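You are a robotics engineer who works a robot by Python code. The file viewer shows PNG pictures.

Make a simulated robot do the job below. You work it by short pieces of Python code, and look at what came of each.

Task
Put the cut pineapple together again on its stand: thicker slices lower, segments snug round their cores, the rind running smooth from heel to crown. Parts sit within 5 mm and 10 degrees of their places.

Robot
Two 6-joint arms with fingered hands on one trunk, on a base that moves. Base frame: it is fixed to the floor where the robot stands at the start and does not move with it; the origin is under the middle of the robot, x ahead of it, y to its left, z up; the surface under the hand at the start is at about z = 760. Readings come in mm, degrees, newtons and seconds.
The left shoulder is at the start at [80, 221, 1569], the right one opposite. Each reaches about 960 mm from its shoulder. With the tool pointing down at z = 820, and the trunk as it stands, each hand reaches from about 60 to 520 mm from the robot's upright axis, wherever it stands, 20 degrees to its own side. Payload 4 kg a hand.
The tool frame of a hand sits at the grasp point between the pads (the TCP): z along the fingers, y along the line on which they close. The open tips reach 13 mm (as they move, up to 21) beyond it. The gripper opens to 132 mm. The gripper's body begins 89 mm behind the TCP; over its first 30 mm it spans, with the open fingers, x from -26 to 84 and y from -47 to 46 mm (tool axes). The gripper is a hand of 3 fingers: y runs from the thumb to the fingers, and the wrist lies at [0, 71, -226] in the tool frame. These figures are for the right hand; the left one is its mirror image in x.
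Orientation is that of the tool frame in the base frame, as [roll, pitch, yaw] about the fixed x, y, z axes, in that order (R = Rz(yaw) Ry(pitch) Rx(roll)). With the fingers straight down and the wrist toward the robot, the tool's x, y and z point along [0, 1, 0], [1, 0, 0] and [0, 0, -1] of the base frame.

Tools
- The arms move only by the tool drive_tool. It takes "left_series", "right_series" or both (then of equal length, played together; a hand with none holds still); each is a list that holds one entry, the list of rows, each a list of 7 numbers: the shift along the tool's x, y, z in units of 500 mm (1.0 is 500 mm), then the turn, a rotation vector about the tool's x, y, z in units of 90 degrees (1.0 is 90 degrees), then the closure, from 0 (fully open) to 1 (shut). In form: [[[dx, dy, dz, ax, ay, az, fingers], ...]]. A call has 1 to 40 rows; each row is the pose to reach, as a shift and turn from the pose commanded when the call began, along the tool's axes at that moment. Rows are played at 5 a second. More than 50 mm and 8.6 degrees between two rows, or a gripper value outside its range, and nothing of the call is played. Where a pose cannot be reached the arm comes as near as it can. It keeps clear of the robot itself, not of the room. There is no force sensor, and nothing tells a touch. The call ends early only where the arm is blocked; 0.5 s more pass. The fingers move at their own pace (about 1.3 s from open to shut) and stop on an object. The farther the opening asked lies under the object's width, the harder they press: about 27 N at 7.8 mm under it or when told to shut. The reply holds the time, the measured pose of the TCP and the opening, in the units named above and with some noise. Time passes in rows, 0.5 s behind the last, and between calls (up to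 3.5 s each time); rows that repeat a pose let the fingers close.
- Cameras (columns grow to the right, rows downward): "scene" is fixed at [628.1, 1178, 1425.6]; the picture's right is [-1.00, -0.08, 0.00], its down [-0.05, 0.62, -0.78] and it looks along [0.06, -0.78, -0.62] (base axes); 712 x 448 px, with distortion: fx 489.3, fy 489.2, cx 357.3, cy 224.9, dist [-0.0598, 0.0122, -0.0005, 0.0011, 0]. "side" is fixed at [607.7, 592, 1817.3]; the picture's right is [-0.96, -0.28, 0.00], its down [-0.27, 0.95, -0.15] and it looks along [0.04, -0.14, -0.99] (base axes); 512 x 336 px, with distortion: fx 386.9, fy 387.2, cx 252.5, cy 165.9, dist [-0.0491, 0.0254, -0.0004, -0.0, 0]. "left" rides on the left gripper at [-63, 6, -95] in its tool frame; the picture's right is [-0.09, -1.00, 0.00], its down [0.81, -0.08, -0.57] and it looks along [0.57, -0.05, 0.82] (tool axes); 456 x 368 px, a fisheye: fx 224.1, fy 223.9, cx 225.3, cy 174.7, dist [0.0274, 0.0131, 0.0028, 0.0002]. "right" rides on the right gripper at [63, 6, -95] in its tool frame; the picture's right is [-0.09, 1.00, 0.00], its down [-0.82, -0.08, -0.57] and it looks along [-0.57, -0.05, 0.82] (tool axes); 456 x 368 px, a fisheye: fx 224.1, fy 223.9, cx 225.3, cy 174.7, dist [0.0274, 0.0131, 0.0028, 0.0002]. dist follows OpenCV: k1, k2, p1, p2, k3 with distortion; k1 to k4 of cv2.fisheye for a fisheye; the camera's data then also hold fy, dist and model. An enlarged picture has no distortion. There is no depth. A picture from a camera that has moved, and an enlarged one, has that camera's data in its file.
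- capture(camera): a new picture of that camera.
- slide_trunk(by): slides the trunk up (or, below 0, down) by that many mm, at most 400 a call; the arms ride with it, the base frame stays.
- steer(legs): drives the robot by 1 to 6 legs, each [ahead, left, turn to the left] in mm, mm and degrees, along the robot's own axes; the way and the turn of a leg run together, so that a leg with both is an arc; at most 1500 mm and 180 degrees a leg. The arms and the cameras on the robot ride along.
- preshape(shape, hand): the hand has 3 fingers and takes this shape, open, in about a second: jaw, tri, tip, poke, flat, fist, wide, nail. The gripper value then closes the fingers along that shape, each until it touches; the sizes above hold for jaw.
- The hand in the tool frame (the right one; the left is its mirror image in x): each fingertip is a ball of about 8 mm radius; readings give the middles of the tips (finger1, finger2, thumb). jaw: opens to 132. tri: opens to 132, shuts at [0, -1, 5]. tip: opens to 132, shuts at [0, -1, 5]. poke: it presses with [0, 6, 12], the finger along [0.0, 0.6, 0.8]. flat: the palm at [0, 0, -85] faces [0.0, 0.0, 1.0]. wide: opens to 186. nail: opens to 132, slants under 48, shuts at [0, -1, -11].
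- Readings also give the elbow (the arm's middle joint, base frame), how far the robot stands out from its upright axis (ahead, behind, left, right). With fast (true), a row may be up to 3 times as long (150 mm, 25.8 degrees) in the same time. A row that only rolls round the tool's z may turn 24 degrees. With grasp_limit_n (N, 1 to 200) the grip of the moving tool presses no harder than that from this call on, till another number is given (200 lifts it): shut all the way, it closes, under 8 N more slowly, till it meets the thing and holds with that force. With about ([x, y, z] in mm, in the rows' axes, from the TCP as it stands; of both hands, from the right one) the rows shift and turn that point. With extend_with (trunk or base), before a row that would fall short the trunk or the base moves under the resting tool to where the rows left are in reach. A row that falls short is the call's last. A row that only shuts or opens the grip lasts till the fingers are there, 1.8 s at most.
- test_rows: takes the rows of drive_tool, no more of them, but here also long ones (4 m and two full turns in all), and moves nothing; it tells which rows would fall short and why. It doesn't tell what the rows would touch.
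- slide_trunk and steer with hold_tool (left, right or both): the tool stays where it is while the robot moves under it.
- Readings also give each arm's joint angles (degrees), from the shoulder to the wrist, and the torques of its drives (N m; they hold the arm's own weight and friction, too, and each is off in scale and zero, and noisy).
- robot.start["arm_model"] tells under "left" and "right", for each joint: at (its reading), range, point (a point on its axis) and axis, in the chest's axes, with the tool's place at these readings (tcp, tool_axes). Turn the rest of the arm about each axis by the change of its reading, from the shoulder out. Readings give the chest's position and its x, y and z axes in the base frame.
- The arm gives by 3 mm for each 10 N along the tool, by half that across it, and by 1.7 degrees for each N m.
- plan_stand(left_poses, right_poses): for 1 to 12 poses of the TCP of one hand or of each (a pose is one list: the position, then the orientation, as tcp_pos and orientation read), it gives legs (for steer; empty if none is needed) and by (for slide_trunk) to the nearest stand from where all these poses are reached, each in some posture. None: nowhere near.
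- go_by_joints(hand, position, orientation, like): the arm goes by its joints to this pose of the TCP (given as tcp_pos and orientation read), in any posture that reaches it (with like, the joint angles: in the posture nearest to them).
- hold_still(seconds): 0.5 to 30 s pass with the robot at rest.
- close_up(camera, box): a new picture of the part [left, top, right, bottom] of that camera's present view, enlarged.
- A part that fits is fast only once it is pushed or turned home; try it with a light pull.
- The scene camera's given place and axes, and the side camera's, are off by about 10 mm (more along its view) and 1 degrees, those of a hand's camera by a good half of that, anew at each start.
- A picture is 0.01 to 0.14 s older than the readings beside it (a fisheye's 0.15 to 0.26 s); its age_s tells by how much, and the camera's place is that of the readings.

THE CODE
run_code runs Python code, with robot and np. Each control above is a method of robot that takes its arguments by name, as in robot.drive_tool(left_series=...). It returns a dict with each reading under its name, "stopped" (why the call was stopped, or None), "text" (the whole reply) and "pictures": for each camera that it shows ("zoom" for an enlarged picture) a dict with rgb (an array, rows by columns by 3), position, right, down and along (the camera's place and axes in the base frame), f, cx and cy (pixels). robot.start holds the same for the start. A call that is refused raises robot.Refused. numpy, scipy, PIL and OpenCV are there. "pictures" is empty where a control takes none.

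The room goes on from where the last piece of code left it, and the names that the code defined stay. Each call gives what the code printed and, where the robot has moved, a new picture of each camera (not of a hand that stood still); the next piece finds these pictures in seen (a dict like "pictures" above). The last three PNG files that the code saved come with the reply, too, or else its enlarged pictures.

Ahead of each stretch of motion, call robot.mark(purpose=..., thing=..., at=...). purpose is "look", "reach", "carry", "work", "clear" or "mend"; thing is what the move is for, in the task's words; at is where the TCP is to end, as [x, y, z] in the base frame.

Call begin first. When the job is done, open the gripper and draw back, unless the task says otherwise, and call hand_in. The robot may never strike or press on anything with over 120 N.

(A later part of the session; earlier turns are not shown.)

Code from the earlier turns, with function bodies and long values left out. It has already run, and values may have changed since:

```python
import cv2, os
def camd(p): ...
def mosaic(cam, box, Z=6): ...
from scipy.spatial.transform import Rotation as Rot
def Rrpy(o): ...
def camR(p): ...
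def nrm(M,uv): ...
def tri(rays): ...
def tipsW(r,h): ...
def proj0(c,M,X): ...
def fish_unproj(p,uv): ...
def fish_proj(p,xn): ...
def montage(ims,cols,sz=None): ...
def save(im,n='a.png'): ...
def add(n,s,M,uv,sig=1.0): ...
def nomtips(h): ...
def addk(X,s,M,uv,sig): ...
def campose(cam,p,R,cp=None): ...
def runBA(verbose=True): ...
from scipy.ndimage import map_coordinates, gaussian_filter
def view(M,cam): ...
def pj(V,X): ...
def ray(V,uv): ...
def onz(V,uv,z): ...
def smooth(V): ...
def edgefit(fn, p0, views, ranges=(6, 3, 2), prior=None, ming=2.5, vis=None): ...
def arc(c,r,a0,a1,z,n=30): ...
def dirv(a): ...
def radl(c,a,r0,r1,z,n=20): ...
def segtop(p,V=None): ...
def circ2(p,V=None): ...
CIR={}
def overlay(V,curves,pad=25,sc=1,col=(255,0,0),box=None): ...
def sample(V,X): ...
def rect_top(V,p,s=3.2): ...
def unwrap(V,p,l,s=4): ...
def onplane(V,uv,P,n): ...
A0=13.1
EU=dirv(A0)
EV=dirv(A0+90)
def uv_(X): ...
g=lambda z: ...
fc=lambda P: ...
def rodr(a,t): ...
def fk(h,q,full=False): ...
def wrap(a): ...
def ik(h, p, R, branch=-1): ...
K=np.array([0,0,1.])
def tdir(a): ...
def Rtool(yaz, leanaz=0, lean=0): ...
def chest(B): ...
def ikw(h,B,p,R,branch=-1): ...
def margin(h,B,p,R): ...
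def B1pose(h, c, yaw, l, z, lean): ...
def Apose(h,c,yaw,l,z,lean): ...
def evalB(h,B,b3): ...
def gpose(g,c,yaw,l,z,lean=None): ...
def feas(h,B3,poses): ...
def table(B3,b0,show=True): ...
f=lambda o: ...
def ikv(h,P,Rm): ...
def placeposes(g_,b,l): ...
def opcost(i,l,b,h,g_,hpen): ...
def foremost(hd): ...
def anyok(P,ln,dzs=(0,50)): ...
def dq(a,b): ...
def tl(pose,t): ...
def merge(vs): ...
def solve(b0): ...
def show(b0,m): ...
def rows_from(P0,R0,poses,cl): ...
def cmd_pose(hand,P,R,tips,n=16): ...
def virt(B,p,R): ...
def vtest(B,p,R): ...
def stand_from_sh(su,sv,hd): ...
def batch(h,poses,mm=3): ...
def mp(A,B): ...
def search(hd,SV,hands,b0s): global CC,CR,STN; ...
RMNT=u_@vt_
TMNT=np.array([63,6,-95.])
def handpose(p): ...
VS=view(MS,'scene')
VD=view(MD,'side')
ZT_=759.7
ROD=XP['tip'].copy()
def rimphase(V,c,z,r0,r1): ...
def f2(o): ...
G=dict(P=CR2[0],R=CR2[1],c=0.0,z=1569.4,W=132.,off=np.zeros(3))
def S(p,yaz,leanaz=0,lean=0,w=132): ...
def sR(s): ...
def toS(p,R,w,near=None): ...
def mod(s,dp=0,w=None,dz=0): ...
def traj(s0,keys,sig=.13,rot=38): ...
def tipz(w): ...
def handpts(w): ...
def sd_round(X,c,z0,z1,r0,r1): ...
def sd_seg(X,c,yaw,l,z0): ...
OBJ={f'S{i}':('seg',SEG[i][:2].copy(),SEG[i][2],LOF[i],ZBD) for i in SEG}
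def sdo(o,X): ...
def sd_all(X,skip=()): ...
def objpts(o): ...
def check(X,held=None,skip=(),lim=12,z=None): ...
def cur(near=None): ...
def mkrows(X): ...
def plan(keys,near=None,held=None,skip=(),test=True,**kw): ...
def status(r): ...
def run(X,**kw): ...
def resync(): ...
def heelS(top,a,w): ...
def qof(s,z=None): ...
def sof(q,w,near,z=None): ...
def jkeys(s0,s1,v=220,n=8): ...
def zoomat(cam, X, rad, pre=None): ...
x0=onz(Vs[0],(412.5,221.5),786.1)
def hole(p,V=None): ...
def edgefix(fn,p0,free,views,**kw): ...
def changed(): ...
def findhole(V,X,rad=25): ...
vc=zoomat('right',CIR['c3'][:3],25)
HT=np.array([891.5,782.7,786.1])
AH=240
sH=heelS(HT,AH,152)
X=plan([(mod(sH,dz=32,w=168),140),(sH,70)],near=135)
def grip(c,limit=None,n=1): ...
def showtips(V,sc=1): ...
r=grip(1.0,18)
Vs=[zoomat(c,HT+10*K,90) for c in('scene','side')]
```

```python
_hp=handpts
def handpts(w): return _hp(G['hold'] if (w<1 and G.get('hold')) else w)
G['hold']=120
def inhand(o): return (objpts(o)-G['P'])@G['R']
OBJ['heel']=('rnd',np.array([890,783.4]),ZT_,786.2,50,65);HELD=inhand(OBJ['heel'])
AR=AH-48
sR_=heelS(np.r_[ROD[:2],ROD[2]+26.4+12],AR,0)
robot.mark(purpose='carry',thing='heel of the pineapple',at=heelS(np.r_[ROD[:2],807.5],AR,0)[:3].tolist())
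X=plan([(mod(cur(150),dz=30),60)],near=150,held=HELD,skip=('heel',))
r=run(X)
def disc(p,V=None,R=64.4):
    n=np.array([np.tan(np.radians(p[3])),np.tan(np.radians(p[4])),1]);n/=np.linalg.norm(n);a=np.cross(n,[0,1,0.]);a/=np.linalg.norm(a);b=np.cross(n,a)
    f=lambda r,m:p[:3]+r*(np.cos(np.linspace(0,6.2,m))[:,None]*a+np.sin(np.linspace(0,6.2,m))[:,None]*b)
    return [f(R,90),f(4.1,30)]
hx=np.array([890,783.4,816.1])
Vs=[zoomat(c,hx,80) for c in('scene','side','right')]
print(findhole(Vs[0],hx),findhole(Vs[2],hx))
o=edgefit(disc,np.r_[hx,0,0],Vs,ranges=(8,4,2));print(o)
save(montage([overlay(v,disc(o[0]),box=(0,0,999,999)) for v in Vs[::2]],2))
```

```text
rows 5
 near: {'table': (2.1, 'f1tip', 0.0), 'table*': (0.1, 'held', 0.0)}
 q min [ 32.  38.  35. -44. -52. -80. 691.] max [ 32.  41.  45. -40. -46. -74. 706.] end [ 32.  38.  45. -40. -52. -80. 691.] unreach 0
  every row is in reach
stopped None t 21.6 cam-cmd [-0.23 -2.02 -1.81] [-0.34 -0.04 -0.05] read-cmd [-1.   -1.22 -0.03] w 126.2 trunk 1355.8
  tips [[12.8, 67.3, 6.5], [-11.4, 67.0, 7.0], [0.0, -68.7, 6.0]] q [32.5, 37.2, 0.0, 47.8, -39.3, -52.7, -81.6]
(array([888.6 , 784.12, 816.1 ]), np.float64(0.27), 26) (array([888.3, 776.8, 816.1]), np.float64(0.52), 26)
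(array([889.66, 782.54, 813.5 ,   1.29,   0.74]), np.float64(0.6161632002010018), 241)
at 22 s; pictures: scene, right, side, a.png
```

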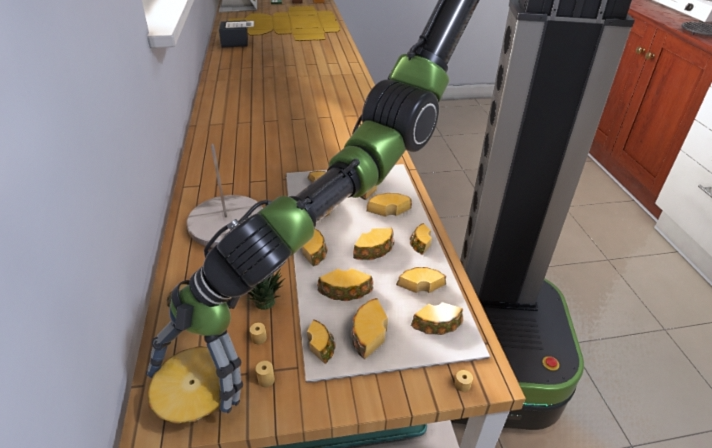

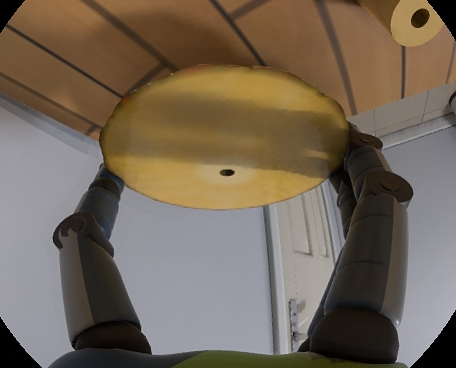

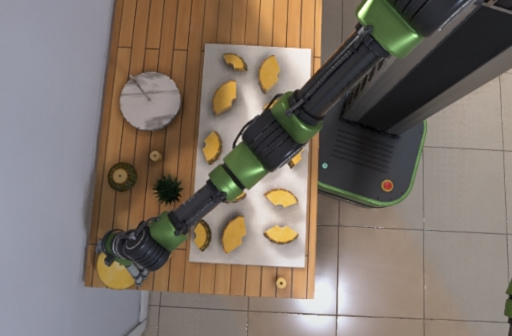

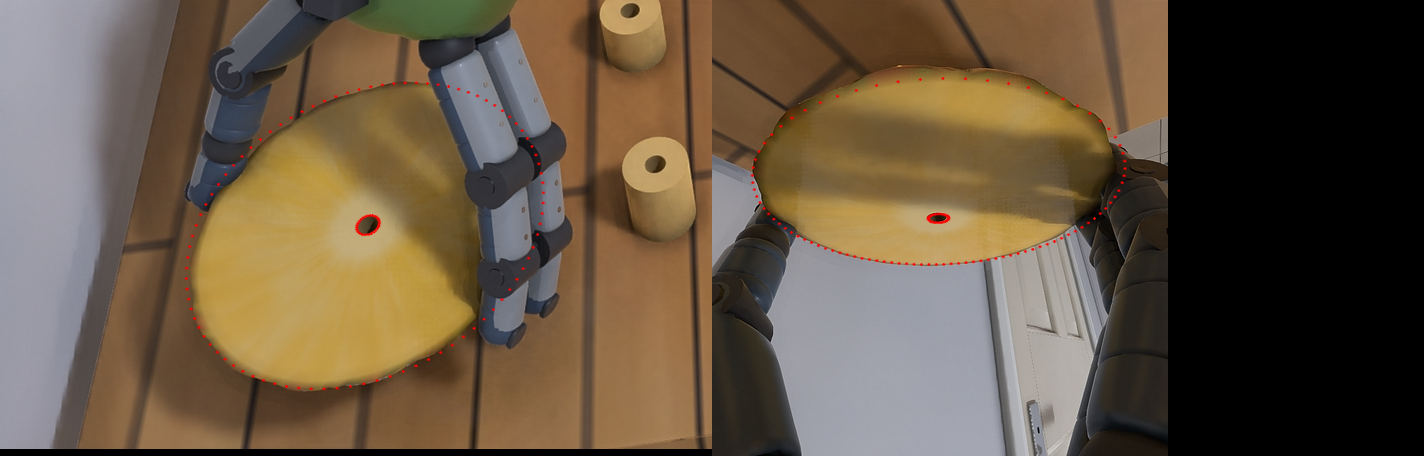

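```python
hl=G['R'].T@(np.array([889.3,783.3,814.8])-G['P']);print(hl)
def place_at(loc,X,yaz,la,ln,w=0): s=S(X,yaz,la,ln,w);s[:3]-=sR(s)@loc;return s
def TP(u,v,z): return u*EU+v*EV+z*K
s1=place_at(hl,np.r_[ROD[:2],ROD[2]+26.4+11],AR-90,AR,29)
s0=cur(150)
X=plan([(S(TP(1035,500,950),140,230,29,0),190),(S(TP(1020,260,1010),115,205,29,0),200),(mod(s1,dz=6,dp=25*EV),170),(s1,70)],near=150,held=HELD,skip=('heel',))
if 'every row is in reach' in robot.test_rows(right_series=[mkrows(X)]):
    r=run(X)
    hx=G['P']+G['R']@hl
    Vs=[zoomat(c,hx-25*K,80) for c in('scene','side','right')]
    print(hx,findhole(Vs[0],hx,12),findhole(Vs[2],hx,12))
    rodc=[np.linspace(ROD-100*K,ROD,12)]
    save(montage([overlay(v,disc(np.r_[hx,0,0])+rodc,box=(0,0,999,999)) for v in Vs],3))
```

```text
[ 0.69  2.28 -3.89]
rows 18
 near: {}
 q min [ 32.  14.  45. -41. -99. -99. 443.] max [ 66.  38. 116. -36. -52. -80. 691.] end [ 66.  14. 116. -39. -97. -99. 443.] unreach 0
  every row is in reach
stopped None t 25.7 cam-cmd [-0.42 -3.38 -0.53] [ 0.17  0.11 -0.09] read-cmd [-0.34 -1.06  0.68] w 126.1 trunk 1354.3
  tips [[12.8, 67.3, 6.5], [-11.4, 67.0, 7.0], [0.0, -68.7, 6.0]] q [66.8, 13.9, 0.0, 116.7, -38.2, -96.9, -99.6]
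[965.12 343.46 998.49] (array([967.06, 329.84, 998.49]), np.float64(0.29), 8) (array([964.47, 338.66, 998.49]), np.float64(0.44), 26)
at 26 s; pictures: scene, right, side
```

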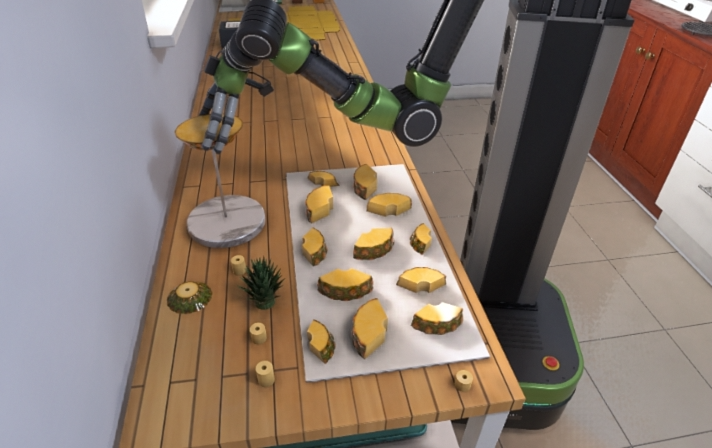

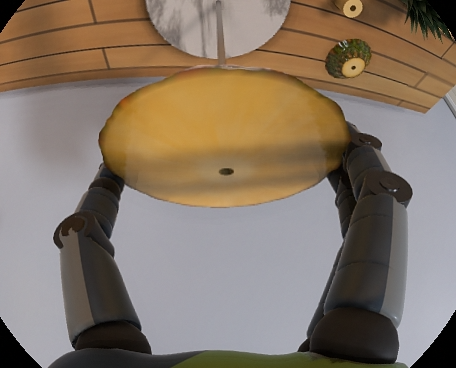

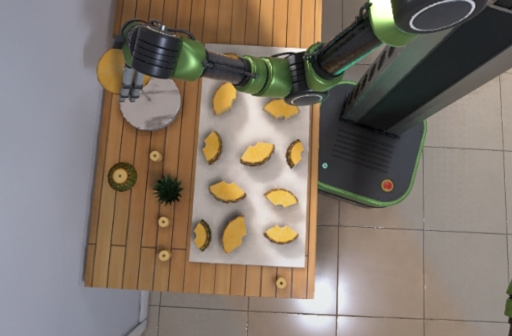

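```python
save(montage([overlay(v,disc(np.r_[hx,0,0])+rodc,box=(0,0,999,999)) for v in Vs],2),'c.png')
```

```text
at 26 s; pictures: c.png
```

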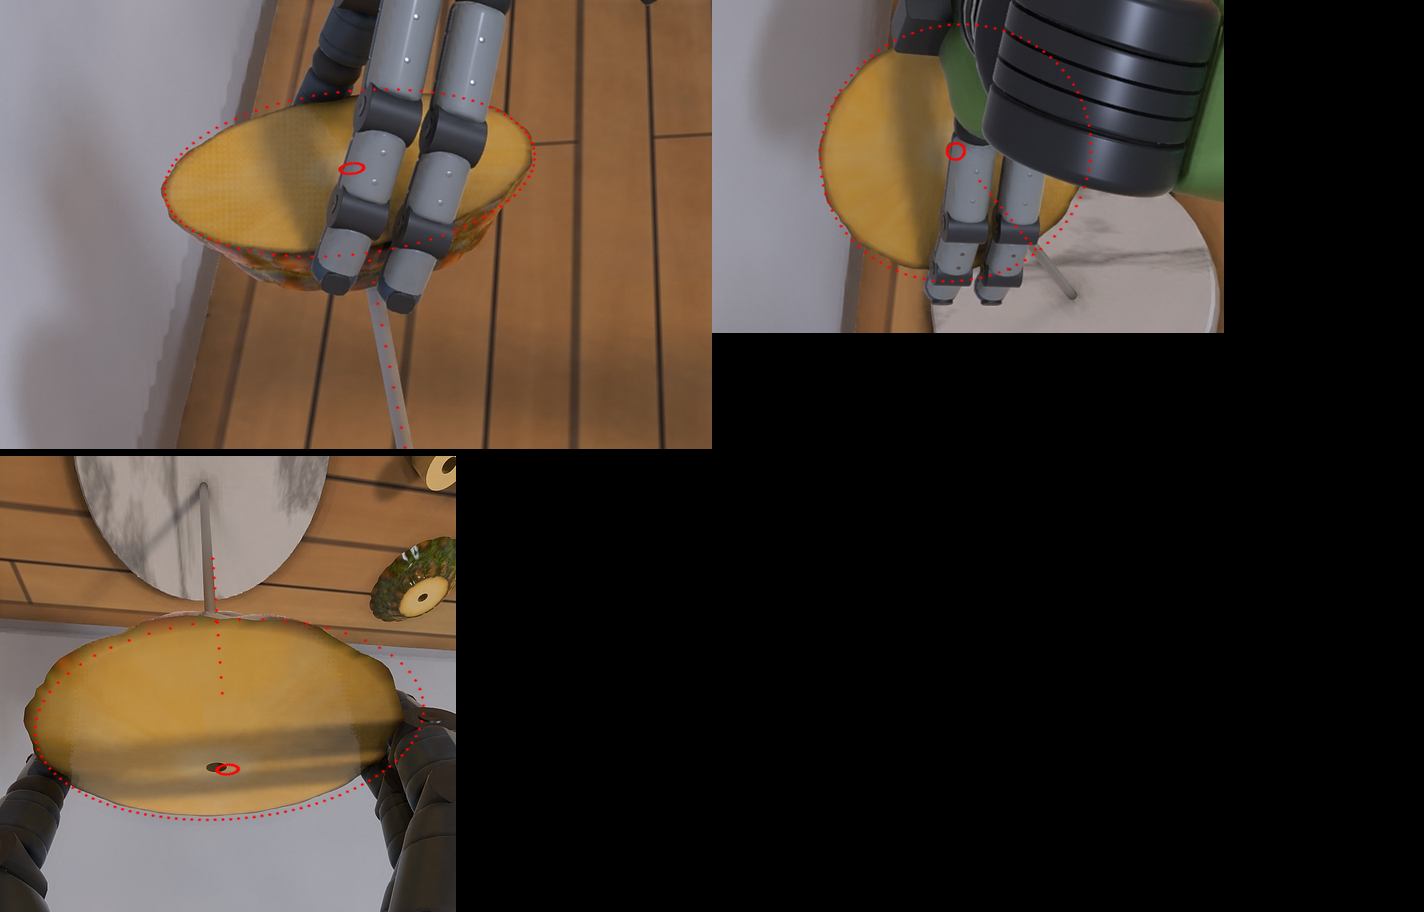

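```python
def cylsil(V,c,r,z0,z1,n=20):
    d=np.r_[c[:2]-V['p'][:2],0];L=np.linalg.norm(d);d/=L;nn=np.cross(K,d);s=r/L
    return [np.linspace(np.r_[c[:2],z0],np.r_[c[:2],z1],n)+r*(sg_*nn*np.sqrt(1-s*s)-d*s) for sg_ in(1,-1)]
o=edgefit(lambda p,V:cylsil(V,p[:2],p[2],790,950,40),np.r_[ROD[:2],3],[VS,VD],ranges=(4,2));print('rod',o)
o1=edgefit(lambda p,V:cylsil(V,p[:2],p[2],790,860,40),o[0],[VS,VD],ranges=(3,2));o2=edgefit(lambda p,V:cylsil(V,p[:2],p[2],880,950,40),o[0],[VS,VD],ranges=(3,2));print(o1,o2)
ROD[:2]=o[0][:2];RR_=o[0][2]
o=edgefit(lambda p,V:[arc(p[:2],p[3],A0-100,A0+10,p[2],60)],np.r_[ROD[:2],780,83],[VS,VD],ranges=(6,3,2),prior=lambda q:(q[:2]-ROD[:2])*3);print('stand',o);STD=o[0]
def moved(V,d):
    V=dict(V);V['p']=V['p']+d[:3];V['R']=Rot.from_rotvec(d[3:],degrees=True).as_matrix()@V['R'];return V
def selfloc(views,feat,d0=None,ranges=(9,4,2)):
    # feat(V)-> list of known world curves
    def fn(d,V):
        Rd=Rot.from_rotvec(d[3:],degrees=True).as_matrix();return [(c-V['p']-d[:3])@Rd+V['p'] for c in feat(V)]
    d0=np.zeros(6) if d0 is None else d0
    d,e,n=edgefit(fn,d0,views,ranges=ranges,prior=lambda q:(q-d0)/np.array([1.5,1.5,1.5,.15,.15,.15])*.7);return d,round(e,2),n
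pre=robot.capture(camera='right')['pictures']['right']
HV=[zoomat('right',X_,rad,pre) for X_,rad in [(ROD-135*K,60),(CIR['cap'][:3],40),(CIR['c1'][:3],30),(hx,20)]]
HV[0]['ft']=lambda V:cylsil(V,ROD,RR_,786,890,30);HV[1]['ft']=lambda V:hole(CIR['cap']);HV[2]['ft']=lambda V:circ2(CIR['c1'])
d0=np.r_[G['P']-G['Pa'],0,0,0]*.7
d,e,n=selfloc(HV[:3],lambda V:V['ft'](V),d0);print('cam corr',d,e,n,'-> true-cmd',G['Pa']+d[:3]-G['P'])
HVc=[moved(v,d) for v in HV]
for z in (996,997.5,999): print(findhole(HVc[3],np.r_[hx[:2],z],10))
def rimparts(p,V):
    return [arc(p[:2],p[3],a+A0-28,a+A0+28,p[2],25) for a in ((AR,AR+180) if V['cam']=='scene' else (AR+180,))]
o=edgefit(rimparts,np.r_[hx,64.5],Vs[:2],ranges=(5,3,2));print('rim',o)
save(montage([overlay(v,v['ft'](v) if 'ft' in v else hole(findhole(v,hx,10)[0]),box=(0,0,999,999)) for v in HVc],4))
```

```text
rod (array([965.45, 342.93,   2.99]), np.float64(0.22537699123169255), 157)
(array([965.32, 343.16,   2.98]), np.float64(0.24810891826226283), 154) (array([965.56, 342.77,   3.01]), np.float64(0.22114632800445322), 163)
stand (array([964.39, 343.91, 778.95,  85.16]), np.float64(0.24856740003660238), 122)
cam corr [ 0.65  3.    0.19 -0.05 -0.07  0.05] 0.23 178 -> true-cmd [ 0.23 -0.38 -0.33]
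(array([970.54, 343.87, 996.  ]), np.float64(0.24), 26)
(array([967.78, 342.75, 997.5 ]), np.float64(0.32), 26)
(array([964.81, 341.85, 999.  ]), np.float64(0.17), 19)
rim (array([966.26, 342.56, 996.38,  64.48]), np.float64(0.6328621251261337), 71)
at 26 s; pictures: a.png
```

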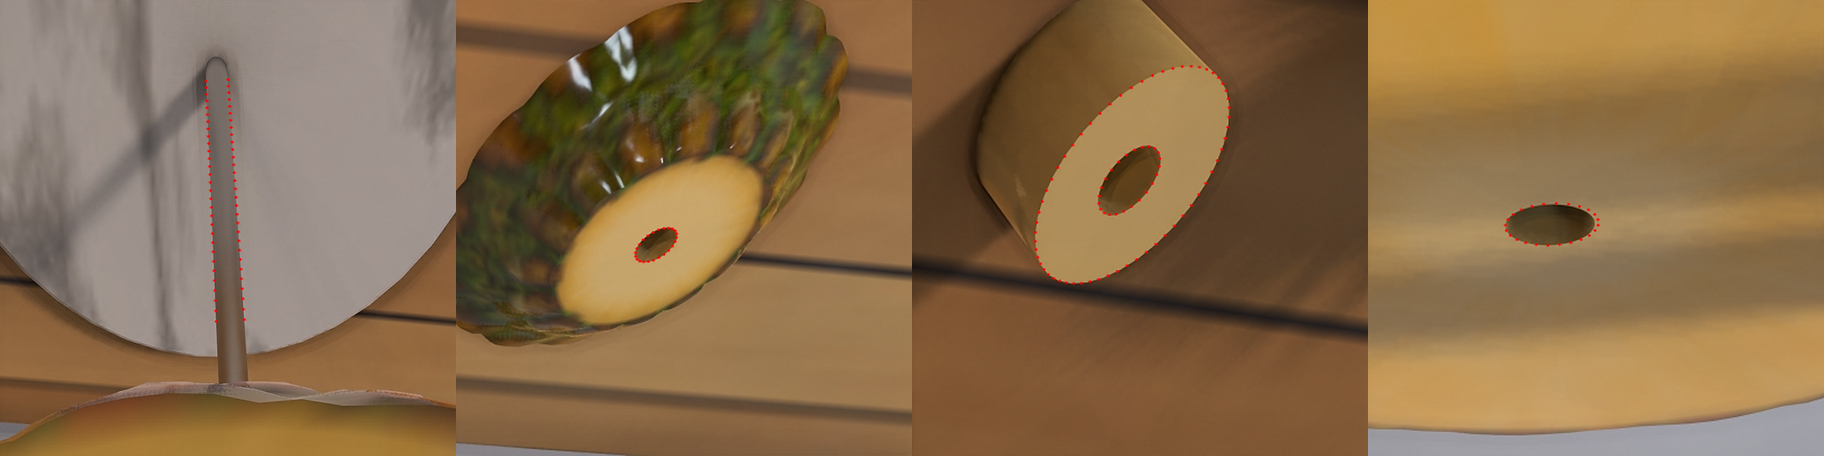

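```python
def rodat(z): return np.array([965.15+(z-780)/180*.45,343.35-(z-780)/180*.6,z])
# from now on the hand camera is placed by the commanded pose
def view(M,cam):
    if cam=='right' and G.get('usecmd'): p,R=campose(cam,G['P']+G['R']@TMNT,G['R']@RMNT)
    else: p,R=campose(cam,np.array(M['position'],float),camR(M))
    return dict(img=M['rgb'],p=p,R=R,f=M['f'],c=np.array([M['cx'],M['cy']]),cam=cam)
G['usecmd']=True
hl=G['R'].T@(np.array([966.2,342.2,998.0])-G['P'])
at=lambda z:place_at(hl,rodat(z),AR-90,AR,29)
X=plan([(at(993),25),(at(972),25)],near=102,held=None,skip=('heel',))
r=run(X)
hx=G['P']+G['R']@hl
Vs=[zoomat(c,hx-15*K,75) for c in('scene','right')]
print(hx,findhole(Vs[1],hx,10))
save(montage([overlay(v,disc(np.r_[hx,0,0])+rodc,box=(0,0,999,999)) for v in Vs],2),'c.png')
```

```text
rows 8
 near: {}
 q min [ 66.  11. 115. -39. -97. -99. 442.] max [ 66.  14. 117. -39. -94. -97. 452.] end [ 66.  11. 115. -39. -94. -97. 452.] unreach 0
  every row is in reach
stopped None t 27.7 cam-cmd [-0.61 -0.62 -0.6 ] [ 0.18 -0.03 -0.12] read-cmd [-0.57  0.13  0.08] w 126.1 trunk 1354.3
  tips [[12.8, 67.3, 6.5], [-11.4, 67.0, 7.0], [0.0, -68.7, 6.0]] q [66.6, 11.7, 0.0, 114.8, -38.1, -93.8, -96.9]
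[965.63 342.71 972.  ] (array([966.21, 343.23, 972.  ]), np.float64(0.26), 26)
at 28 s; pictures: scene, right, side, c.png
```

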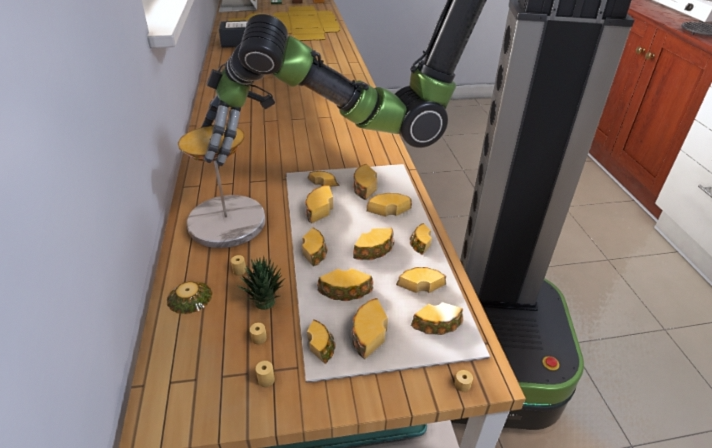

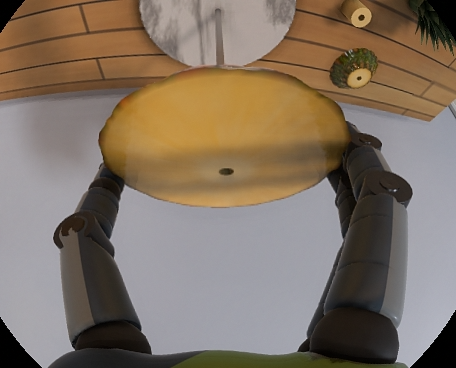

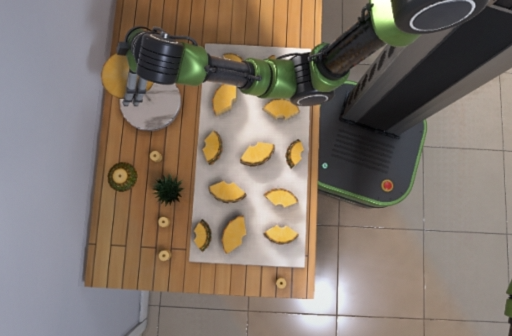

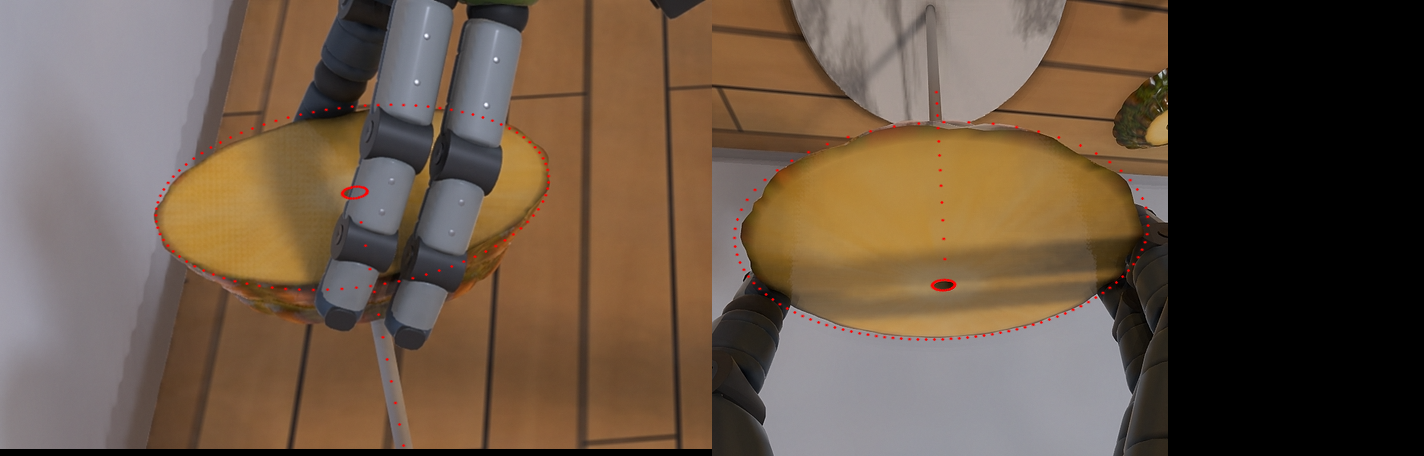

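```python
OBJ['stand']=('rnd',ROD[:2],ZT_,779.8,85,85)
X=plan([(at(950),45),(at(825),75),(at(806.8),35)],near=102,held=None,skip=('heel',))
r=run(X)
hx=G['P']+G['R']@hl
Vs=[zoomat(c,hx-5*K,85) for c in('scene','right')]
print(hx)
save(montage([overlay(v,disc(np.r_[hx,0,0])+rodc,box=(0,0,999,999)) for v in Vs],2),'c.png')
```

```text
rows 16
 near: {'rod': (9.5, 'box', 0.99), 'stand': (4.4, 'f1tip', 0.99)}
 q min [ 66.   4.  95. -41. -94. -97. 452.] max [ 66.  11. 115. -39. -73. -79. 542.] end [ 66.   4.  95. -41. -73. -79. 542.] unreach 0
  every row is in reach
stopped None t 31.2 cam-cmd [-0.87 -1.12  0.6 ] [ 0.11  0.   -0.05] read-cmd [-0.35  0.18  1.08] w 126.0 trunk 1354.3
  tips [[11.6, 66.2, 7.2], [-11.5, 66.1, 7.2], [0.0, -68.7, 6.0]] q [66.5, 4.5, 0.0, 95.0, -40.2, -72.8, -79.8]
[965.22 343.26 806.8 ]
at 31 s; pictures: scene, right, side, c.png
```

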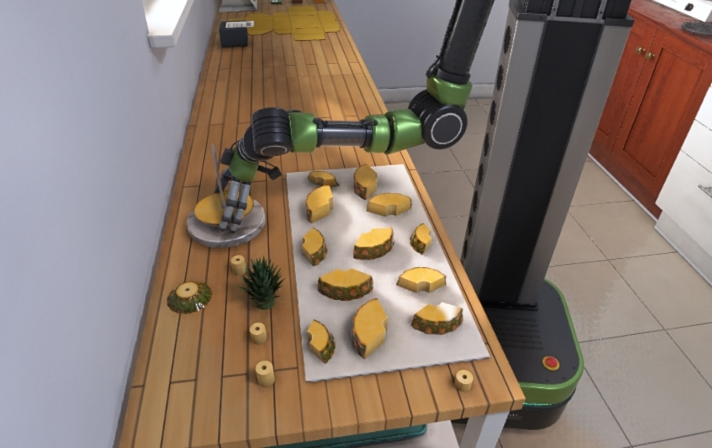

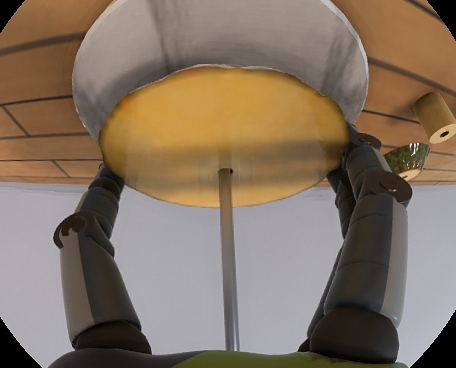

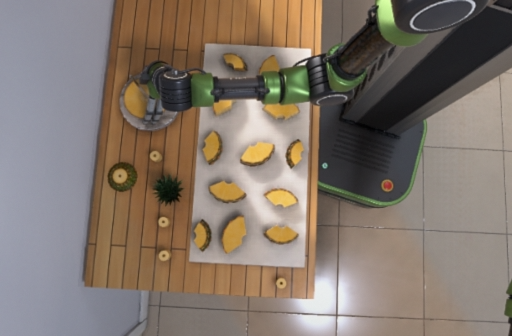

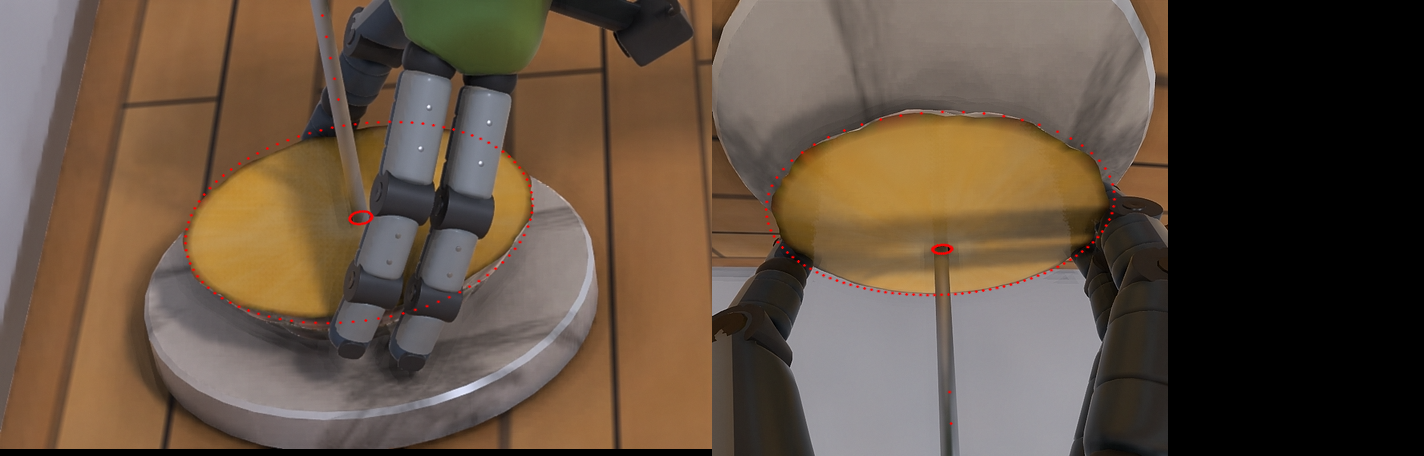

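```python
OBJ['heel']=('rnd',rodat(800)[:2],779.8,806.2,50,65)
def ok(X): 
    t=robot.test_rows(right_series=[mkrows(X)[:40]]);return 'every row is in reach' in t
def coreS(n,a,ln,hgt,w,z0=None,c=None):
    s=S(np.r_[CIR[n][:2] if c is None else c[:2],(ZT_ if z0 is None else z0)+hgt],a-90,a,ln,w);s[:3]-=sR(s)@np.array([0,1.0,tipz(23)]);return s
robot.mark(purpose='clear',thing='heel of the pineapple',at=(G['P']-70*G['R'][:,2]).tolist())
r=grip(1-150/186);G['hold']=0
s0=cur(102);s1=mod(s0,dp=-62*G['R'][:,2]+5*K)
AC=222;sC=coreS('c3',AC,26,21,50)
X=plan([(s1,120),(S(TP(925,200,935),108,200,28,120),200),(S(TP(905,430,935),125,215,26,60),220),(mod(sC,dz=48),160)],near=102)
if ok(X):
    robot.mark(purpose='reach',thing='core of the thickest slice',at=sC[:3].tolist())
    r=run(X)
    Vs=[zoomat(c,CIR['c3'][:3],40) for c in('scene','right')]
    print(CIR['c3'][:3],findhole(Vs[0],CIR['c3'][:3],10),findhole(Vs[1],CIR['c3'][:3],10))
```

```text
stopped None t 33.0 cam-cmd [-1.04 -1.45  0.54] [ 0.12 -0.02 -0.07] read-cmd [-0.55 -0.12  1.08] w 149.3 trunk 1355.7
  tips [[11.7, 83.2, 0.0], [-11.9, 83.2, 0.1], [0.1, -83.6, -1.2]] q [66.5, 4.5, 0.0, 94.9, -40.2, -72.7, -79.8]
rows 19
 near: {'heel': (5.1, 'f1tip', 0.0), 'stand': (11.6, 'f1tip', 0.0), 'rod': (9.6, 'box', 0.0)}
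 q min [  22.   -1.   74.  -46. -101.  -89.  411.] max [ 66.  24. 123. -39. -73. -71. 618.] end [ 22.  24.  74. -44. -83. -71. 618.] unreach 0
  every row is in reach
stopped None t 37.2 cam-cmd [-1.2  -0.92  0.57] [-0.    0.21 -0.32] read-cmd [-0.97  1.67  0.96] w 49.4 trunk 1355.1
  tips [[12.5, 32.7, 4.9], [-12.1, 32.8, 5.0], [0.3, -33.5, 4.0]] q [22.9, 23.8, 0.0, 75.2, -44.0, -84.0, -71.3]
[793.42 735.04 794.68] (array([782.39, 734.89, 794.68]), np.float64(0.65), 13) (array([792.4 , 733.95, 794.68]), np.float64(0.21), 26)
at 37 s; pictures: scene, right, side, 288_zoom.png, 290_zoom.png
```

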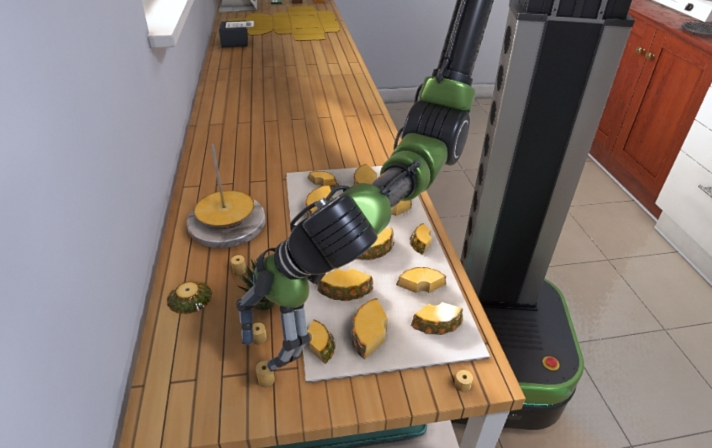

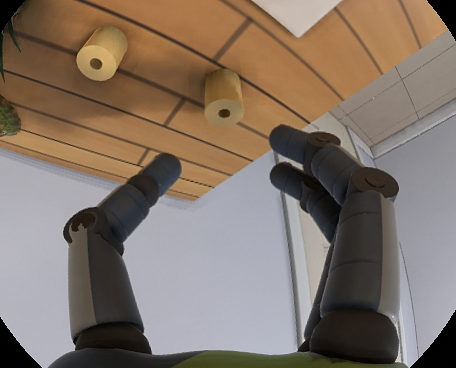

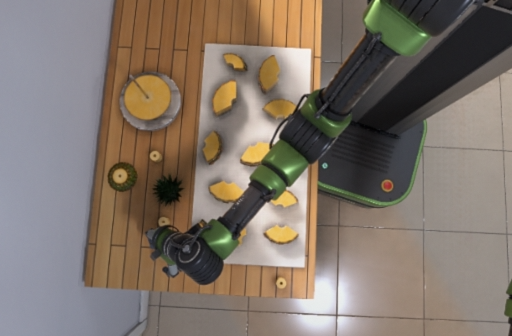

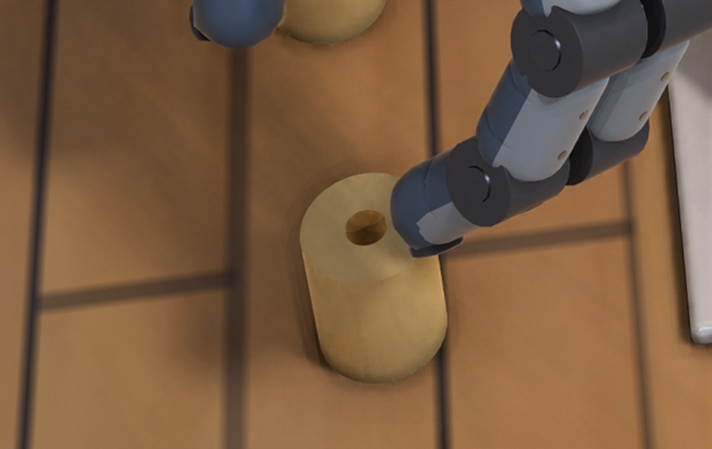

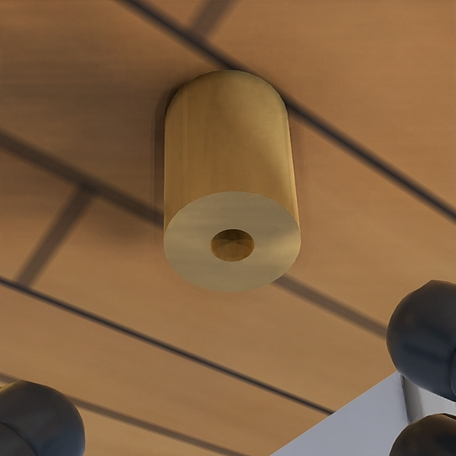

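```python
pre=robot.capture(camera='right')['pictures']['right']
Fa=view(robot.close_up(camera='right',box=[250,90,430,290])['pictures']['zoom'],'right')
Fb=view(robot.close_up(camera='right',box=[40,120,220,300])['pictures']['zoom'],'right')
Fc=zoomat('scene',G['P']-45*G['R'][:,2],70)
def toolgrid(V,x):
    a,b=np.meshgrid(np.arange(-85,85,.25),np.arange(-105,25,.25));X=G['P']+np.stack([np.full_like(a,x),a,b],-1)@G['R'].T
    im=np.clip(255*(sample(V,X)/255.)**.55,0,255).astype(np.uint8).copy()
    for t in range(-80,81,20): cv2.line(im,((t+85)*4,0),((t+85)*4,999),(255,255,0) if t else (255,0,0),1)
    for t in range(-100,21,20): cv2.line(im,(0,(t+105)*4),(999,(t+105)*4),(255,255,0) if t else (255,0,0),1)
    return im
save(montage([toolgrid(Fb,0)[:,:340],toolgrid(Fa,12)[:,340:],toolgrid(Fc,-12)[:,340:],toolgrid(Fc,0)[:,:340]],4))
print(edgefit(circ2,CIR['c3'],Vs[:1],ranges=(3,2),prior=lambda q:[(q[2]-794.68)*5])) 
```

```text
(array([793.39, 735.16, 794.68,  12.94,   4.11]), np.float64(0.1558909777001039), 73)
at 37 s; pictures: a.png
```

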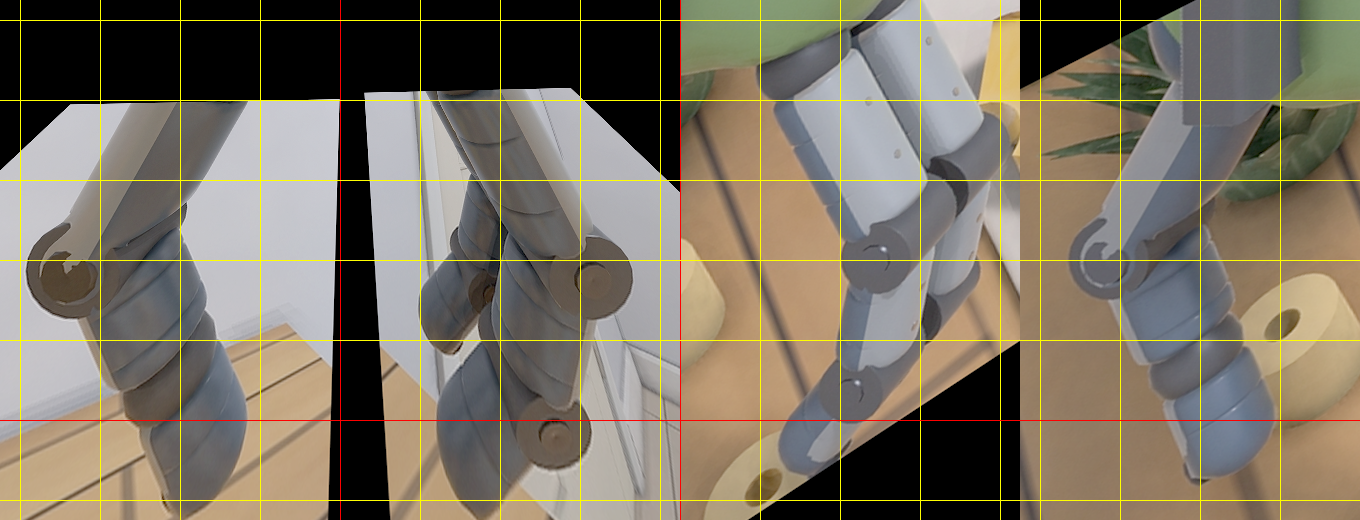

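```python
TZ=([0,49,70,95,120,126,150,186],[5,4.9,8,11,8,6.5,-0.5,-13.5])
def _hp(w):
    y=w/2+8;tz=tipz(w);P=[];r=[];nm=[]
    for x,sg_,n in((12,1,'f1'),(-12,1,'f2'),(0,-1,'th')):
        dip=np.interp(y,[8,20,33,74,102],[25,35,45 if x else 43,70.5,90]);pip=np.interp(y,[8,33,74,102],[48,53 if x else 56,59,70])
        J=np.array([[x,sg_*y,tz],[x,sg_*dip,tz-17.5],[x,sg_*pip,tz-51],[x,sg_*31,-88]]);rr=[8,9,11,11]
        for a in range(3):
            for t in np.linspace(0,1,6)[:-1]: P.append(J[a]+t*(J[a+1]-J[a]));r.append(rr[a]+t*(rr[a+1]-rr[a]));nm.append(n+('tip' if a==0 else 'link'))
    ex=[((0,20,-112),27,'palm'),((0,0,-112),28,'palm'),((0,-20,-112),27,'palm'),((0,-12,-130),33,'palm'),((0,10,-152),36,'flange'),((0,35,-182),38,'flange'),((0,71,-226),58,'wrist'),
        ((55,6,-102),12,'cam'),((72,6,-102),13,'cam'),((60,6,-120),12,'cam'),((72,6,-122),13,'cam'),((40,3,-122),11,'cam'),((-33,0,-110),10,'box'),((-33,0,-128),10,'box')]
    ex+=[((38*np.cos(a),-3-38*np.sin(a),-122-22*np.sin(a)),7,'band') for a in np.linspace(.3,2.84,9)]
    for p,q,n in ex: P.append(p);r.append(q);nm.append(n)
    return np.array(P,float),np.array(r,float),nm
sC=coreS('c3',AC,26,21,40)
X=plan([(mod(sC,dz=12,w=44),100),(sC,50)],near=130)
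if ok(X):
    r=run(X);r=grip(1.0,10);G['hold']=24
def cyl(p,V,H):
    n=np.array([np.tan(np.radians(p[3])),np.tan(np.radians(p[4])),1]);n/=np.linalg.norm(n)
    cs=disc(p,R=13);d=p[:3]-V['p'];d=d-n*(d@n);L=np.linalg.norm(d);d/=L;nn=np.cross(n,d);s=13/L
    sil=[np.linspace(p[:3]-2*n,p[:3]-(H-2)*n,24)+13*(sg_*nn*np.sqrt(1-s*s)-d*s) for sg_ in(1,-1)]
    an=np.linspace(-1.2,1.2,24)[:,None];bot=p[:3]-H*n+13*(-d*np.cos(an)+nn*np.sin(an))
    return [cs[0][::2],cs[1]]+sil+[bot]
def corefit(x,H,cams=('scene','right'),rg=(10,5,3,2)):
    Vs=[zoomat(c,x-H/2*K,32) for c in cams];o=edgefit(lambda p,V:cyl(p,V,H),np.r_[x,0,0],Vs,ranges=rg);print('core',o[0],round(o[1],2),'vs',x)
    save(montage([overlay(v,cyl(o[0],v,H),box=(0,0,999,999)) for v in Vs],3),'c.png');return o[0],Vs
o,Vs=corefit(CIR['c3'][:3],35)
```

```text
rows 6
 near: {'c3': (8.0, 'thtip', 0.9), 'table': (7.8, 'f1tip', 0.97)}
 q min [ 22.  24.  64. -45. -84. -71. 618.] max [ 22.  25.  74. -44. -77. -64. 648.] end [ 22.  25.  64. -45. -77. -64. 648.] unreach 0
  every row is in reach
stopped None t 38.9 cam-cmd [ 0.57 -0.81 -0.65] [ 0.02  0.34 -0.19] read-cmd [-0.39  0.41  0.95] w 39.3 trunk 1355.1
  tips [[12.2, 28.3, 6.2], [-12.0, 28.1, 5.2], [-0.2, -29.2, 3.9]] q [22.9, 24.4, 0.0, 65.4, -45.0, -77.4, -64.8]
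stopped None t 40.7 cam-cmd [ 0.54 -0.69 -0.56] [ 0.02  0.35 -0.18] read-cmd [-0.39  0.51  1.05] w 18.8 trunk 1355.1
  tips [[11.5, 15.7, 5.2], [-12.3, 17.3, 4.6], [-0.1, -16.2, 3.1]] q [22.9, 24.4, 0.0, 65.4, -45.0, -77.4, -64.8]
core [790.95 735.45 795.35  -2.36   0.49] 0.7 vs [793.42 735.04 794.68]
at 41 s; pictures: scene, right, side
```

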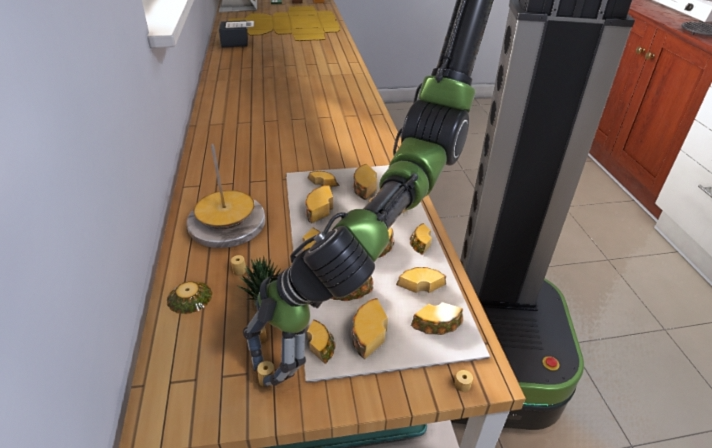

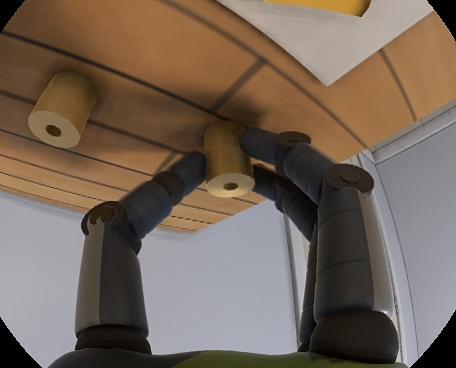

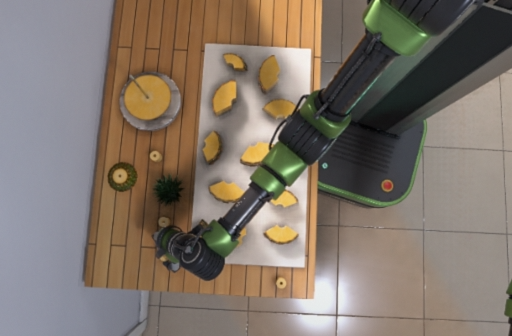

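```python
def trunk(z,**kw):
    by=float(z-G['z']);r=robot.slide_trunk(by=by,**kw)
    if 'hold_tool' not in kw: G['P']=G['P']+K*by
    status(r);o=resync();G['P'],G['R']=o[0],o[1];return r
loc=G['R'].T@(o[:3]-G['P'])
robot.mark(purpose='carry',thing='core of the thickest slice',at=[965,343,830])
r=trunk(1478)
o,Vs=corefit(G['P']+G['R']@loc,35)
```

```text
stopped None t 42.8 cam-cmd [-0.01 -2.69 -1.08] [-0.08  0.24 -0.36] read-cmd [ 0.71  0.31 -1.55] w 18.4 trunk 1477.0
  tips [[11.5, 15.7, 5.2], [-12.3, 17.3, 4.6], [-0.1, -16.2, 3.1]] q [23.0, 24.3, 0.0, 65.5, -45.0, -77.3, -64.9]
resync [-0.19 -0.36  0.26] [-0.03  0.01 -0.01] 0.26
core [791.49 735.56 918.25  -1.53  -0.55] 0.53 vs [790.76 735.09 918.51]
at 43 s; pictures: scene, right, left, side
```

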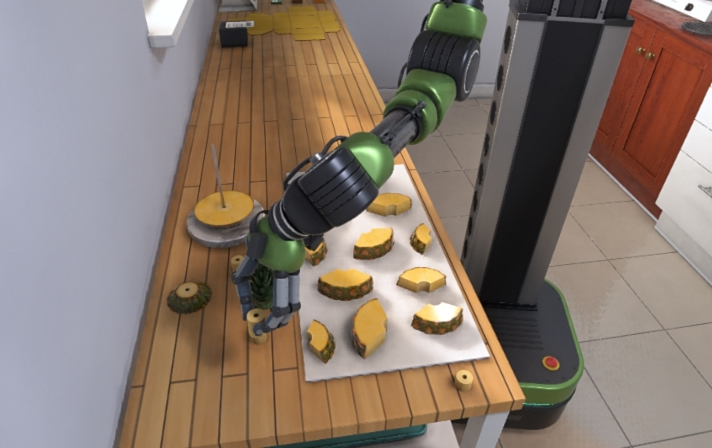

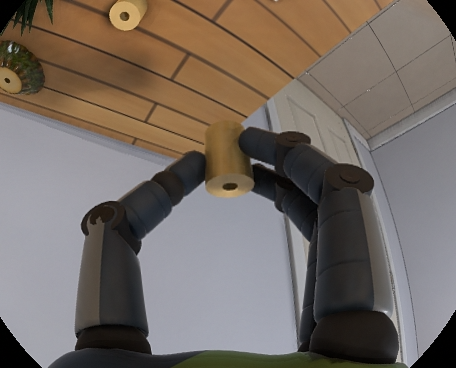

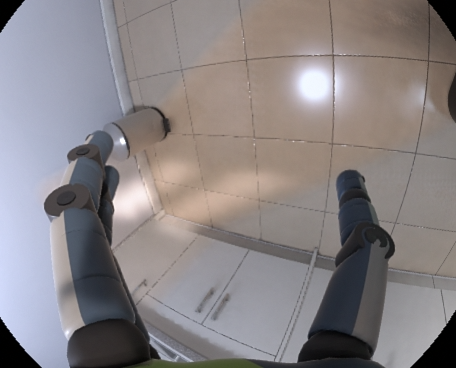

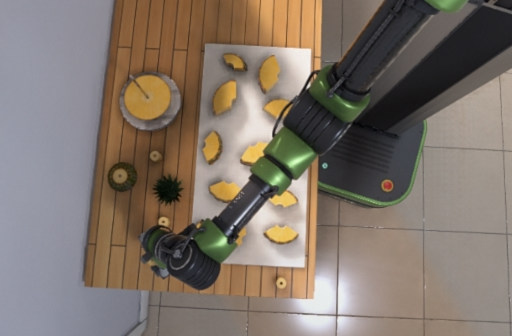

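View /workdir/runs/start0/c.png

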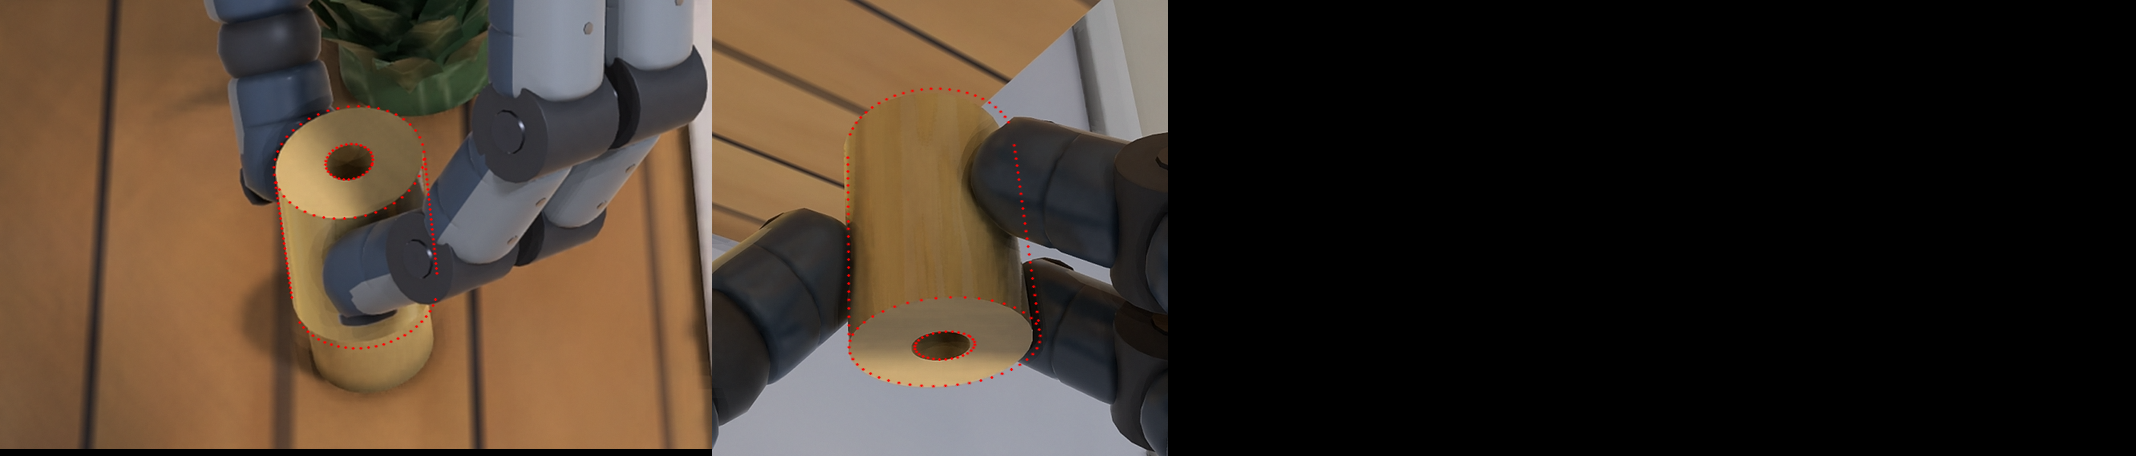

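```python
def nvec(p): n=np.array([np.tan(np.radians(p[3])),np.tan(np.radians(p[4])),1]);return n/np.linalg.norm(n)
def upright(s,nloc,gain=1.):
    R=sR(s);n=R@nloc;ax=np.cross(n,K);return Rot.from_rotvec(ax*gain).as_matrix()@R
def hold_at(loc,nloc,X,yaz,la,ln,gain=1.):
    R=upright(S(X,yaz,la,ln),nloc,gain);return toS(X-R@loc,R,0,yaz)
nloc=G['R'].T@nvec(o);loc=G['R'].T@(o[:3]-35*nvec(o)-G['P'])   # bottom centre
AR=195
s1=hold_at(loc,nloc,rodat(ROD[2]+9),AR-90,AR,26,.8)
HELD=inhand(('rnd',o[:2],o[2]-35,o[2],13,13))
X=plan([(S(TP(970,380,985),120,210,26,0),200),(mod(s1,dz=8,dp=25*EV),200),(s1,80)],near=130,held=HELD,skip=('c3',))
def rodsil(V,z0=880,z1=952): return cylsil(V,rodat((z0+z1)/2),3,z0,z1,30)
def rodoff(V,z0=900,z1=952):
    # how far the rod seems moved across this view (mm), to take out of the measure
    c=rodat((z0+z1)/2);d=c-V['p'];nn=np.cross(K,d);nn/=np.linalg.norm(nn)
    o=edgefit(lambda p,V:cylsil(V,c+p[0]*nn,3,z0,z1,30),[0.],[V],ranges=(10,4,2));return o[0][0],nn
def corefit(x,H,cams=('scene','right'),rg=(10,5,3,2),rod=None,t0=(0,0),rad=36):
    Vs=[zoomat(c,x-(H/2+(12 if rod else 0))*K,rad) for c in cams]
    if rod:
        for j,v in enumerate(Vs):
            t,nn=rodoff(v,*rod);print(' rod off',v['cam'],round(t,2));Vs[j]=moved(v,np.r_[-t*nn,0,0,0])
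    o=edgefit(lambda p,V:cyl(p,V,H),np.r_[x,t0],Vs,ranges=rg);b=o[0][:3]-H*nvec(o[0]);print('core',o[0],round(o[1],2),'vs',x,'bottom-rod',b-rodat(b[2]),b[2])
    save(montage([overlay(v,cyl(o[0],v,H)+(rodsil(v,*rod) if rod else []),box=(0,0,999,999)) for v in Vs],2),'c.png');return o[0],Vs
if ok(X):
    r=run(X);o,Vs=corefit(G['P']+G['R']@(loc+35*nloc),35,rod=(935,954))
```

```text
rows 15
 near: {'rod*': (9.7, 'held', 0.99)}
 q min [ 22.   7.  65. -45. -89. -93. 501.] max [ 67.  25. 104. -36. -77. -64. 647.] end [ 67.   7. 104. -36. -83. -93. 502.] unreach 0
  every row is in reach
stopped None t 46.3 cam-cmd [ 0.96 -1.31 -1.61] [ 0.05 -0.12  0.06] read-cmd [-0.3  -0.59 -0.55] w 18.2 trunk 1477.3
  tips [[11.5, 15.7, 5.2], [-12.3, 17.3, 4.6], [-0.8, -17.1, 2.6]] q [68.0, 7.6, 0.0, 104.1, -35.9, -83.0, -93.5]
 rod off scene -0.02
 rod off right 0.16
core [ 966.47  341.76 1004.66   -0.99   -1.97] 0.5 vs [ 965.43  342.74 1005.09] bottom-rod [1.45 0.24 0.  ] 969.6902188875986
at 46 s; pictures: scene, right, side, c.png
```

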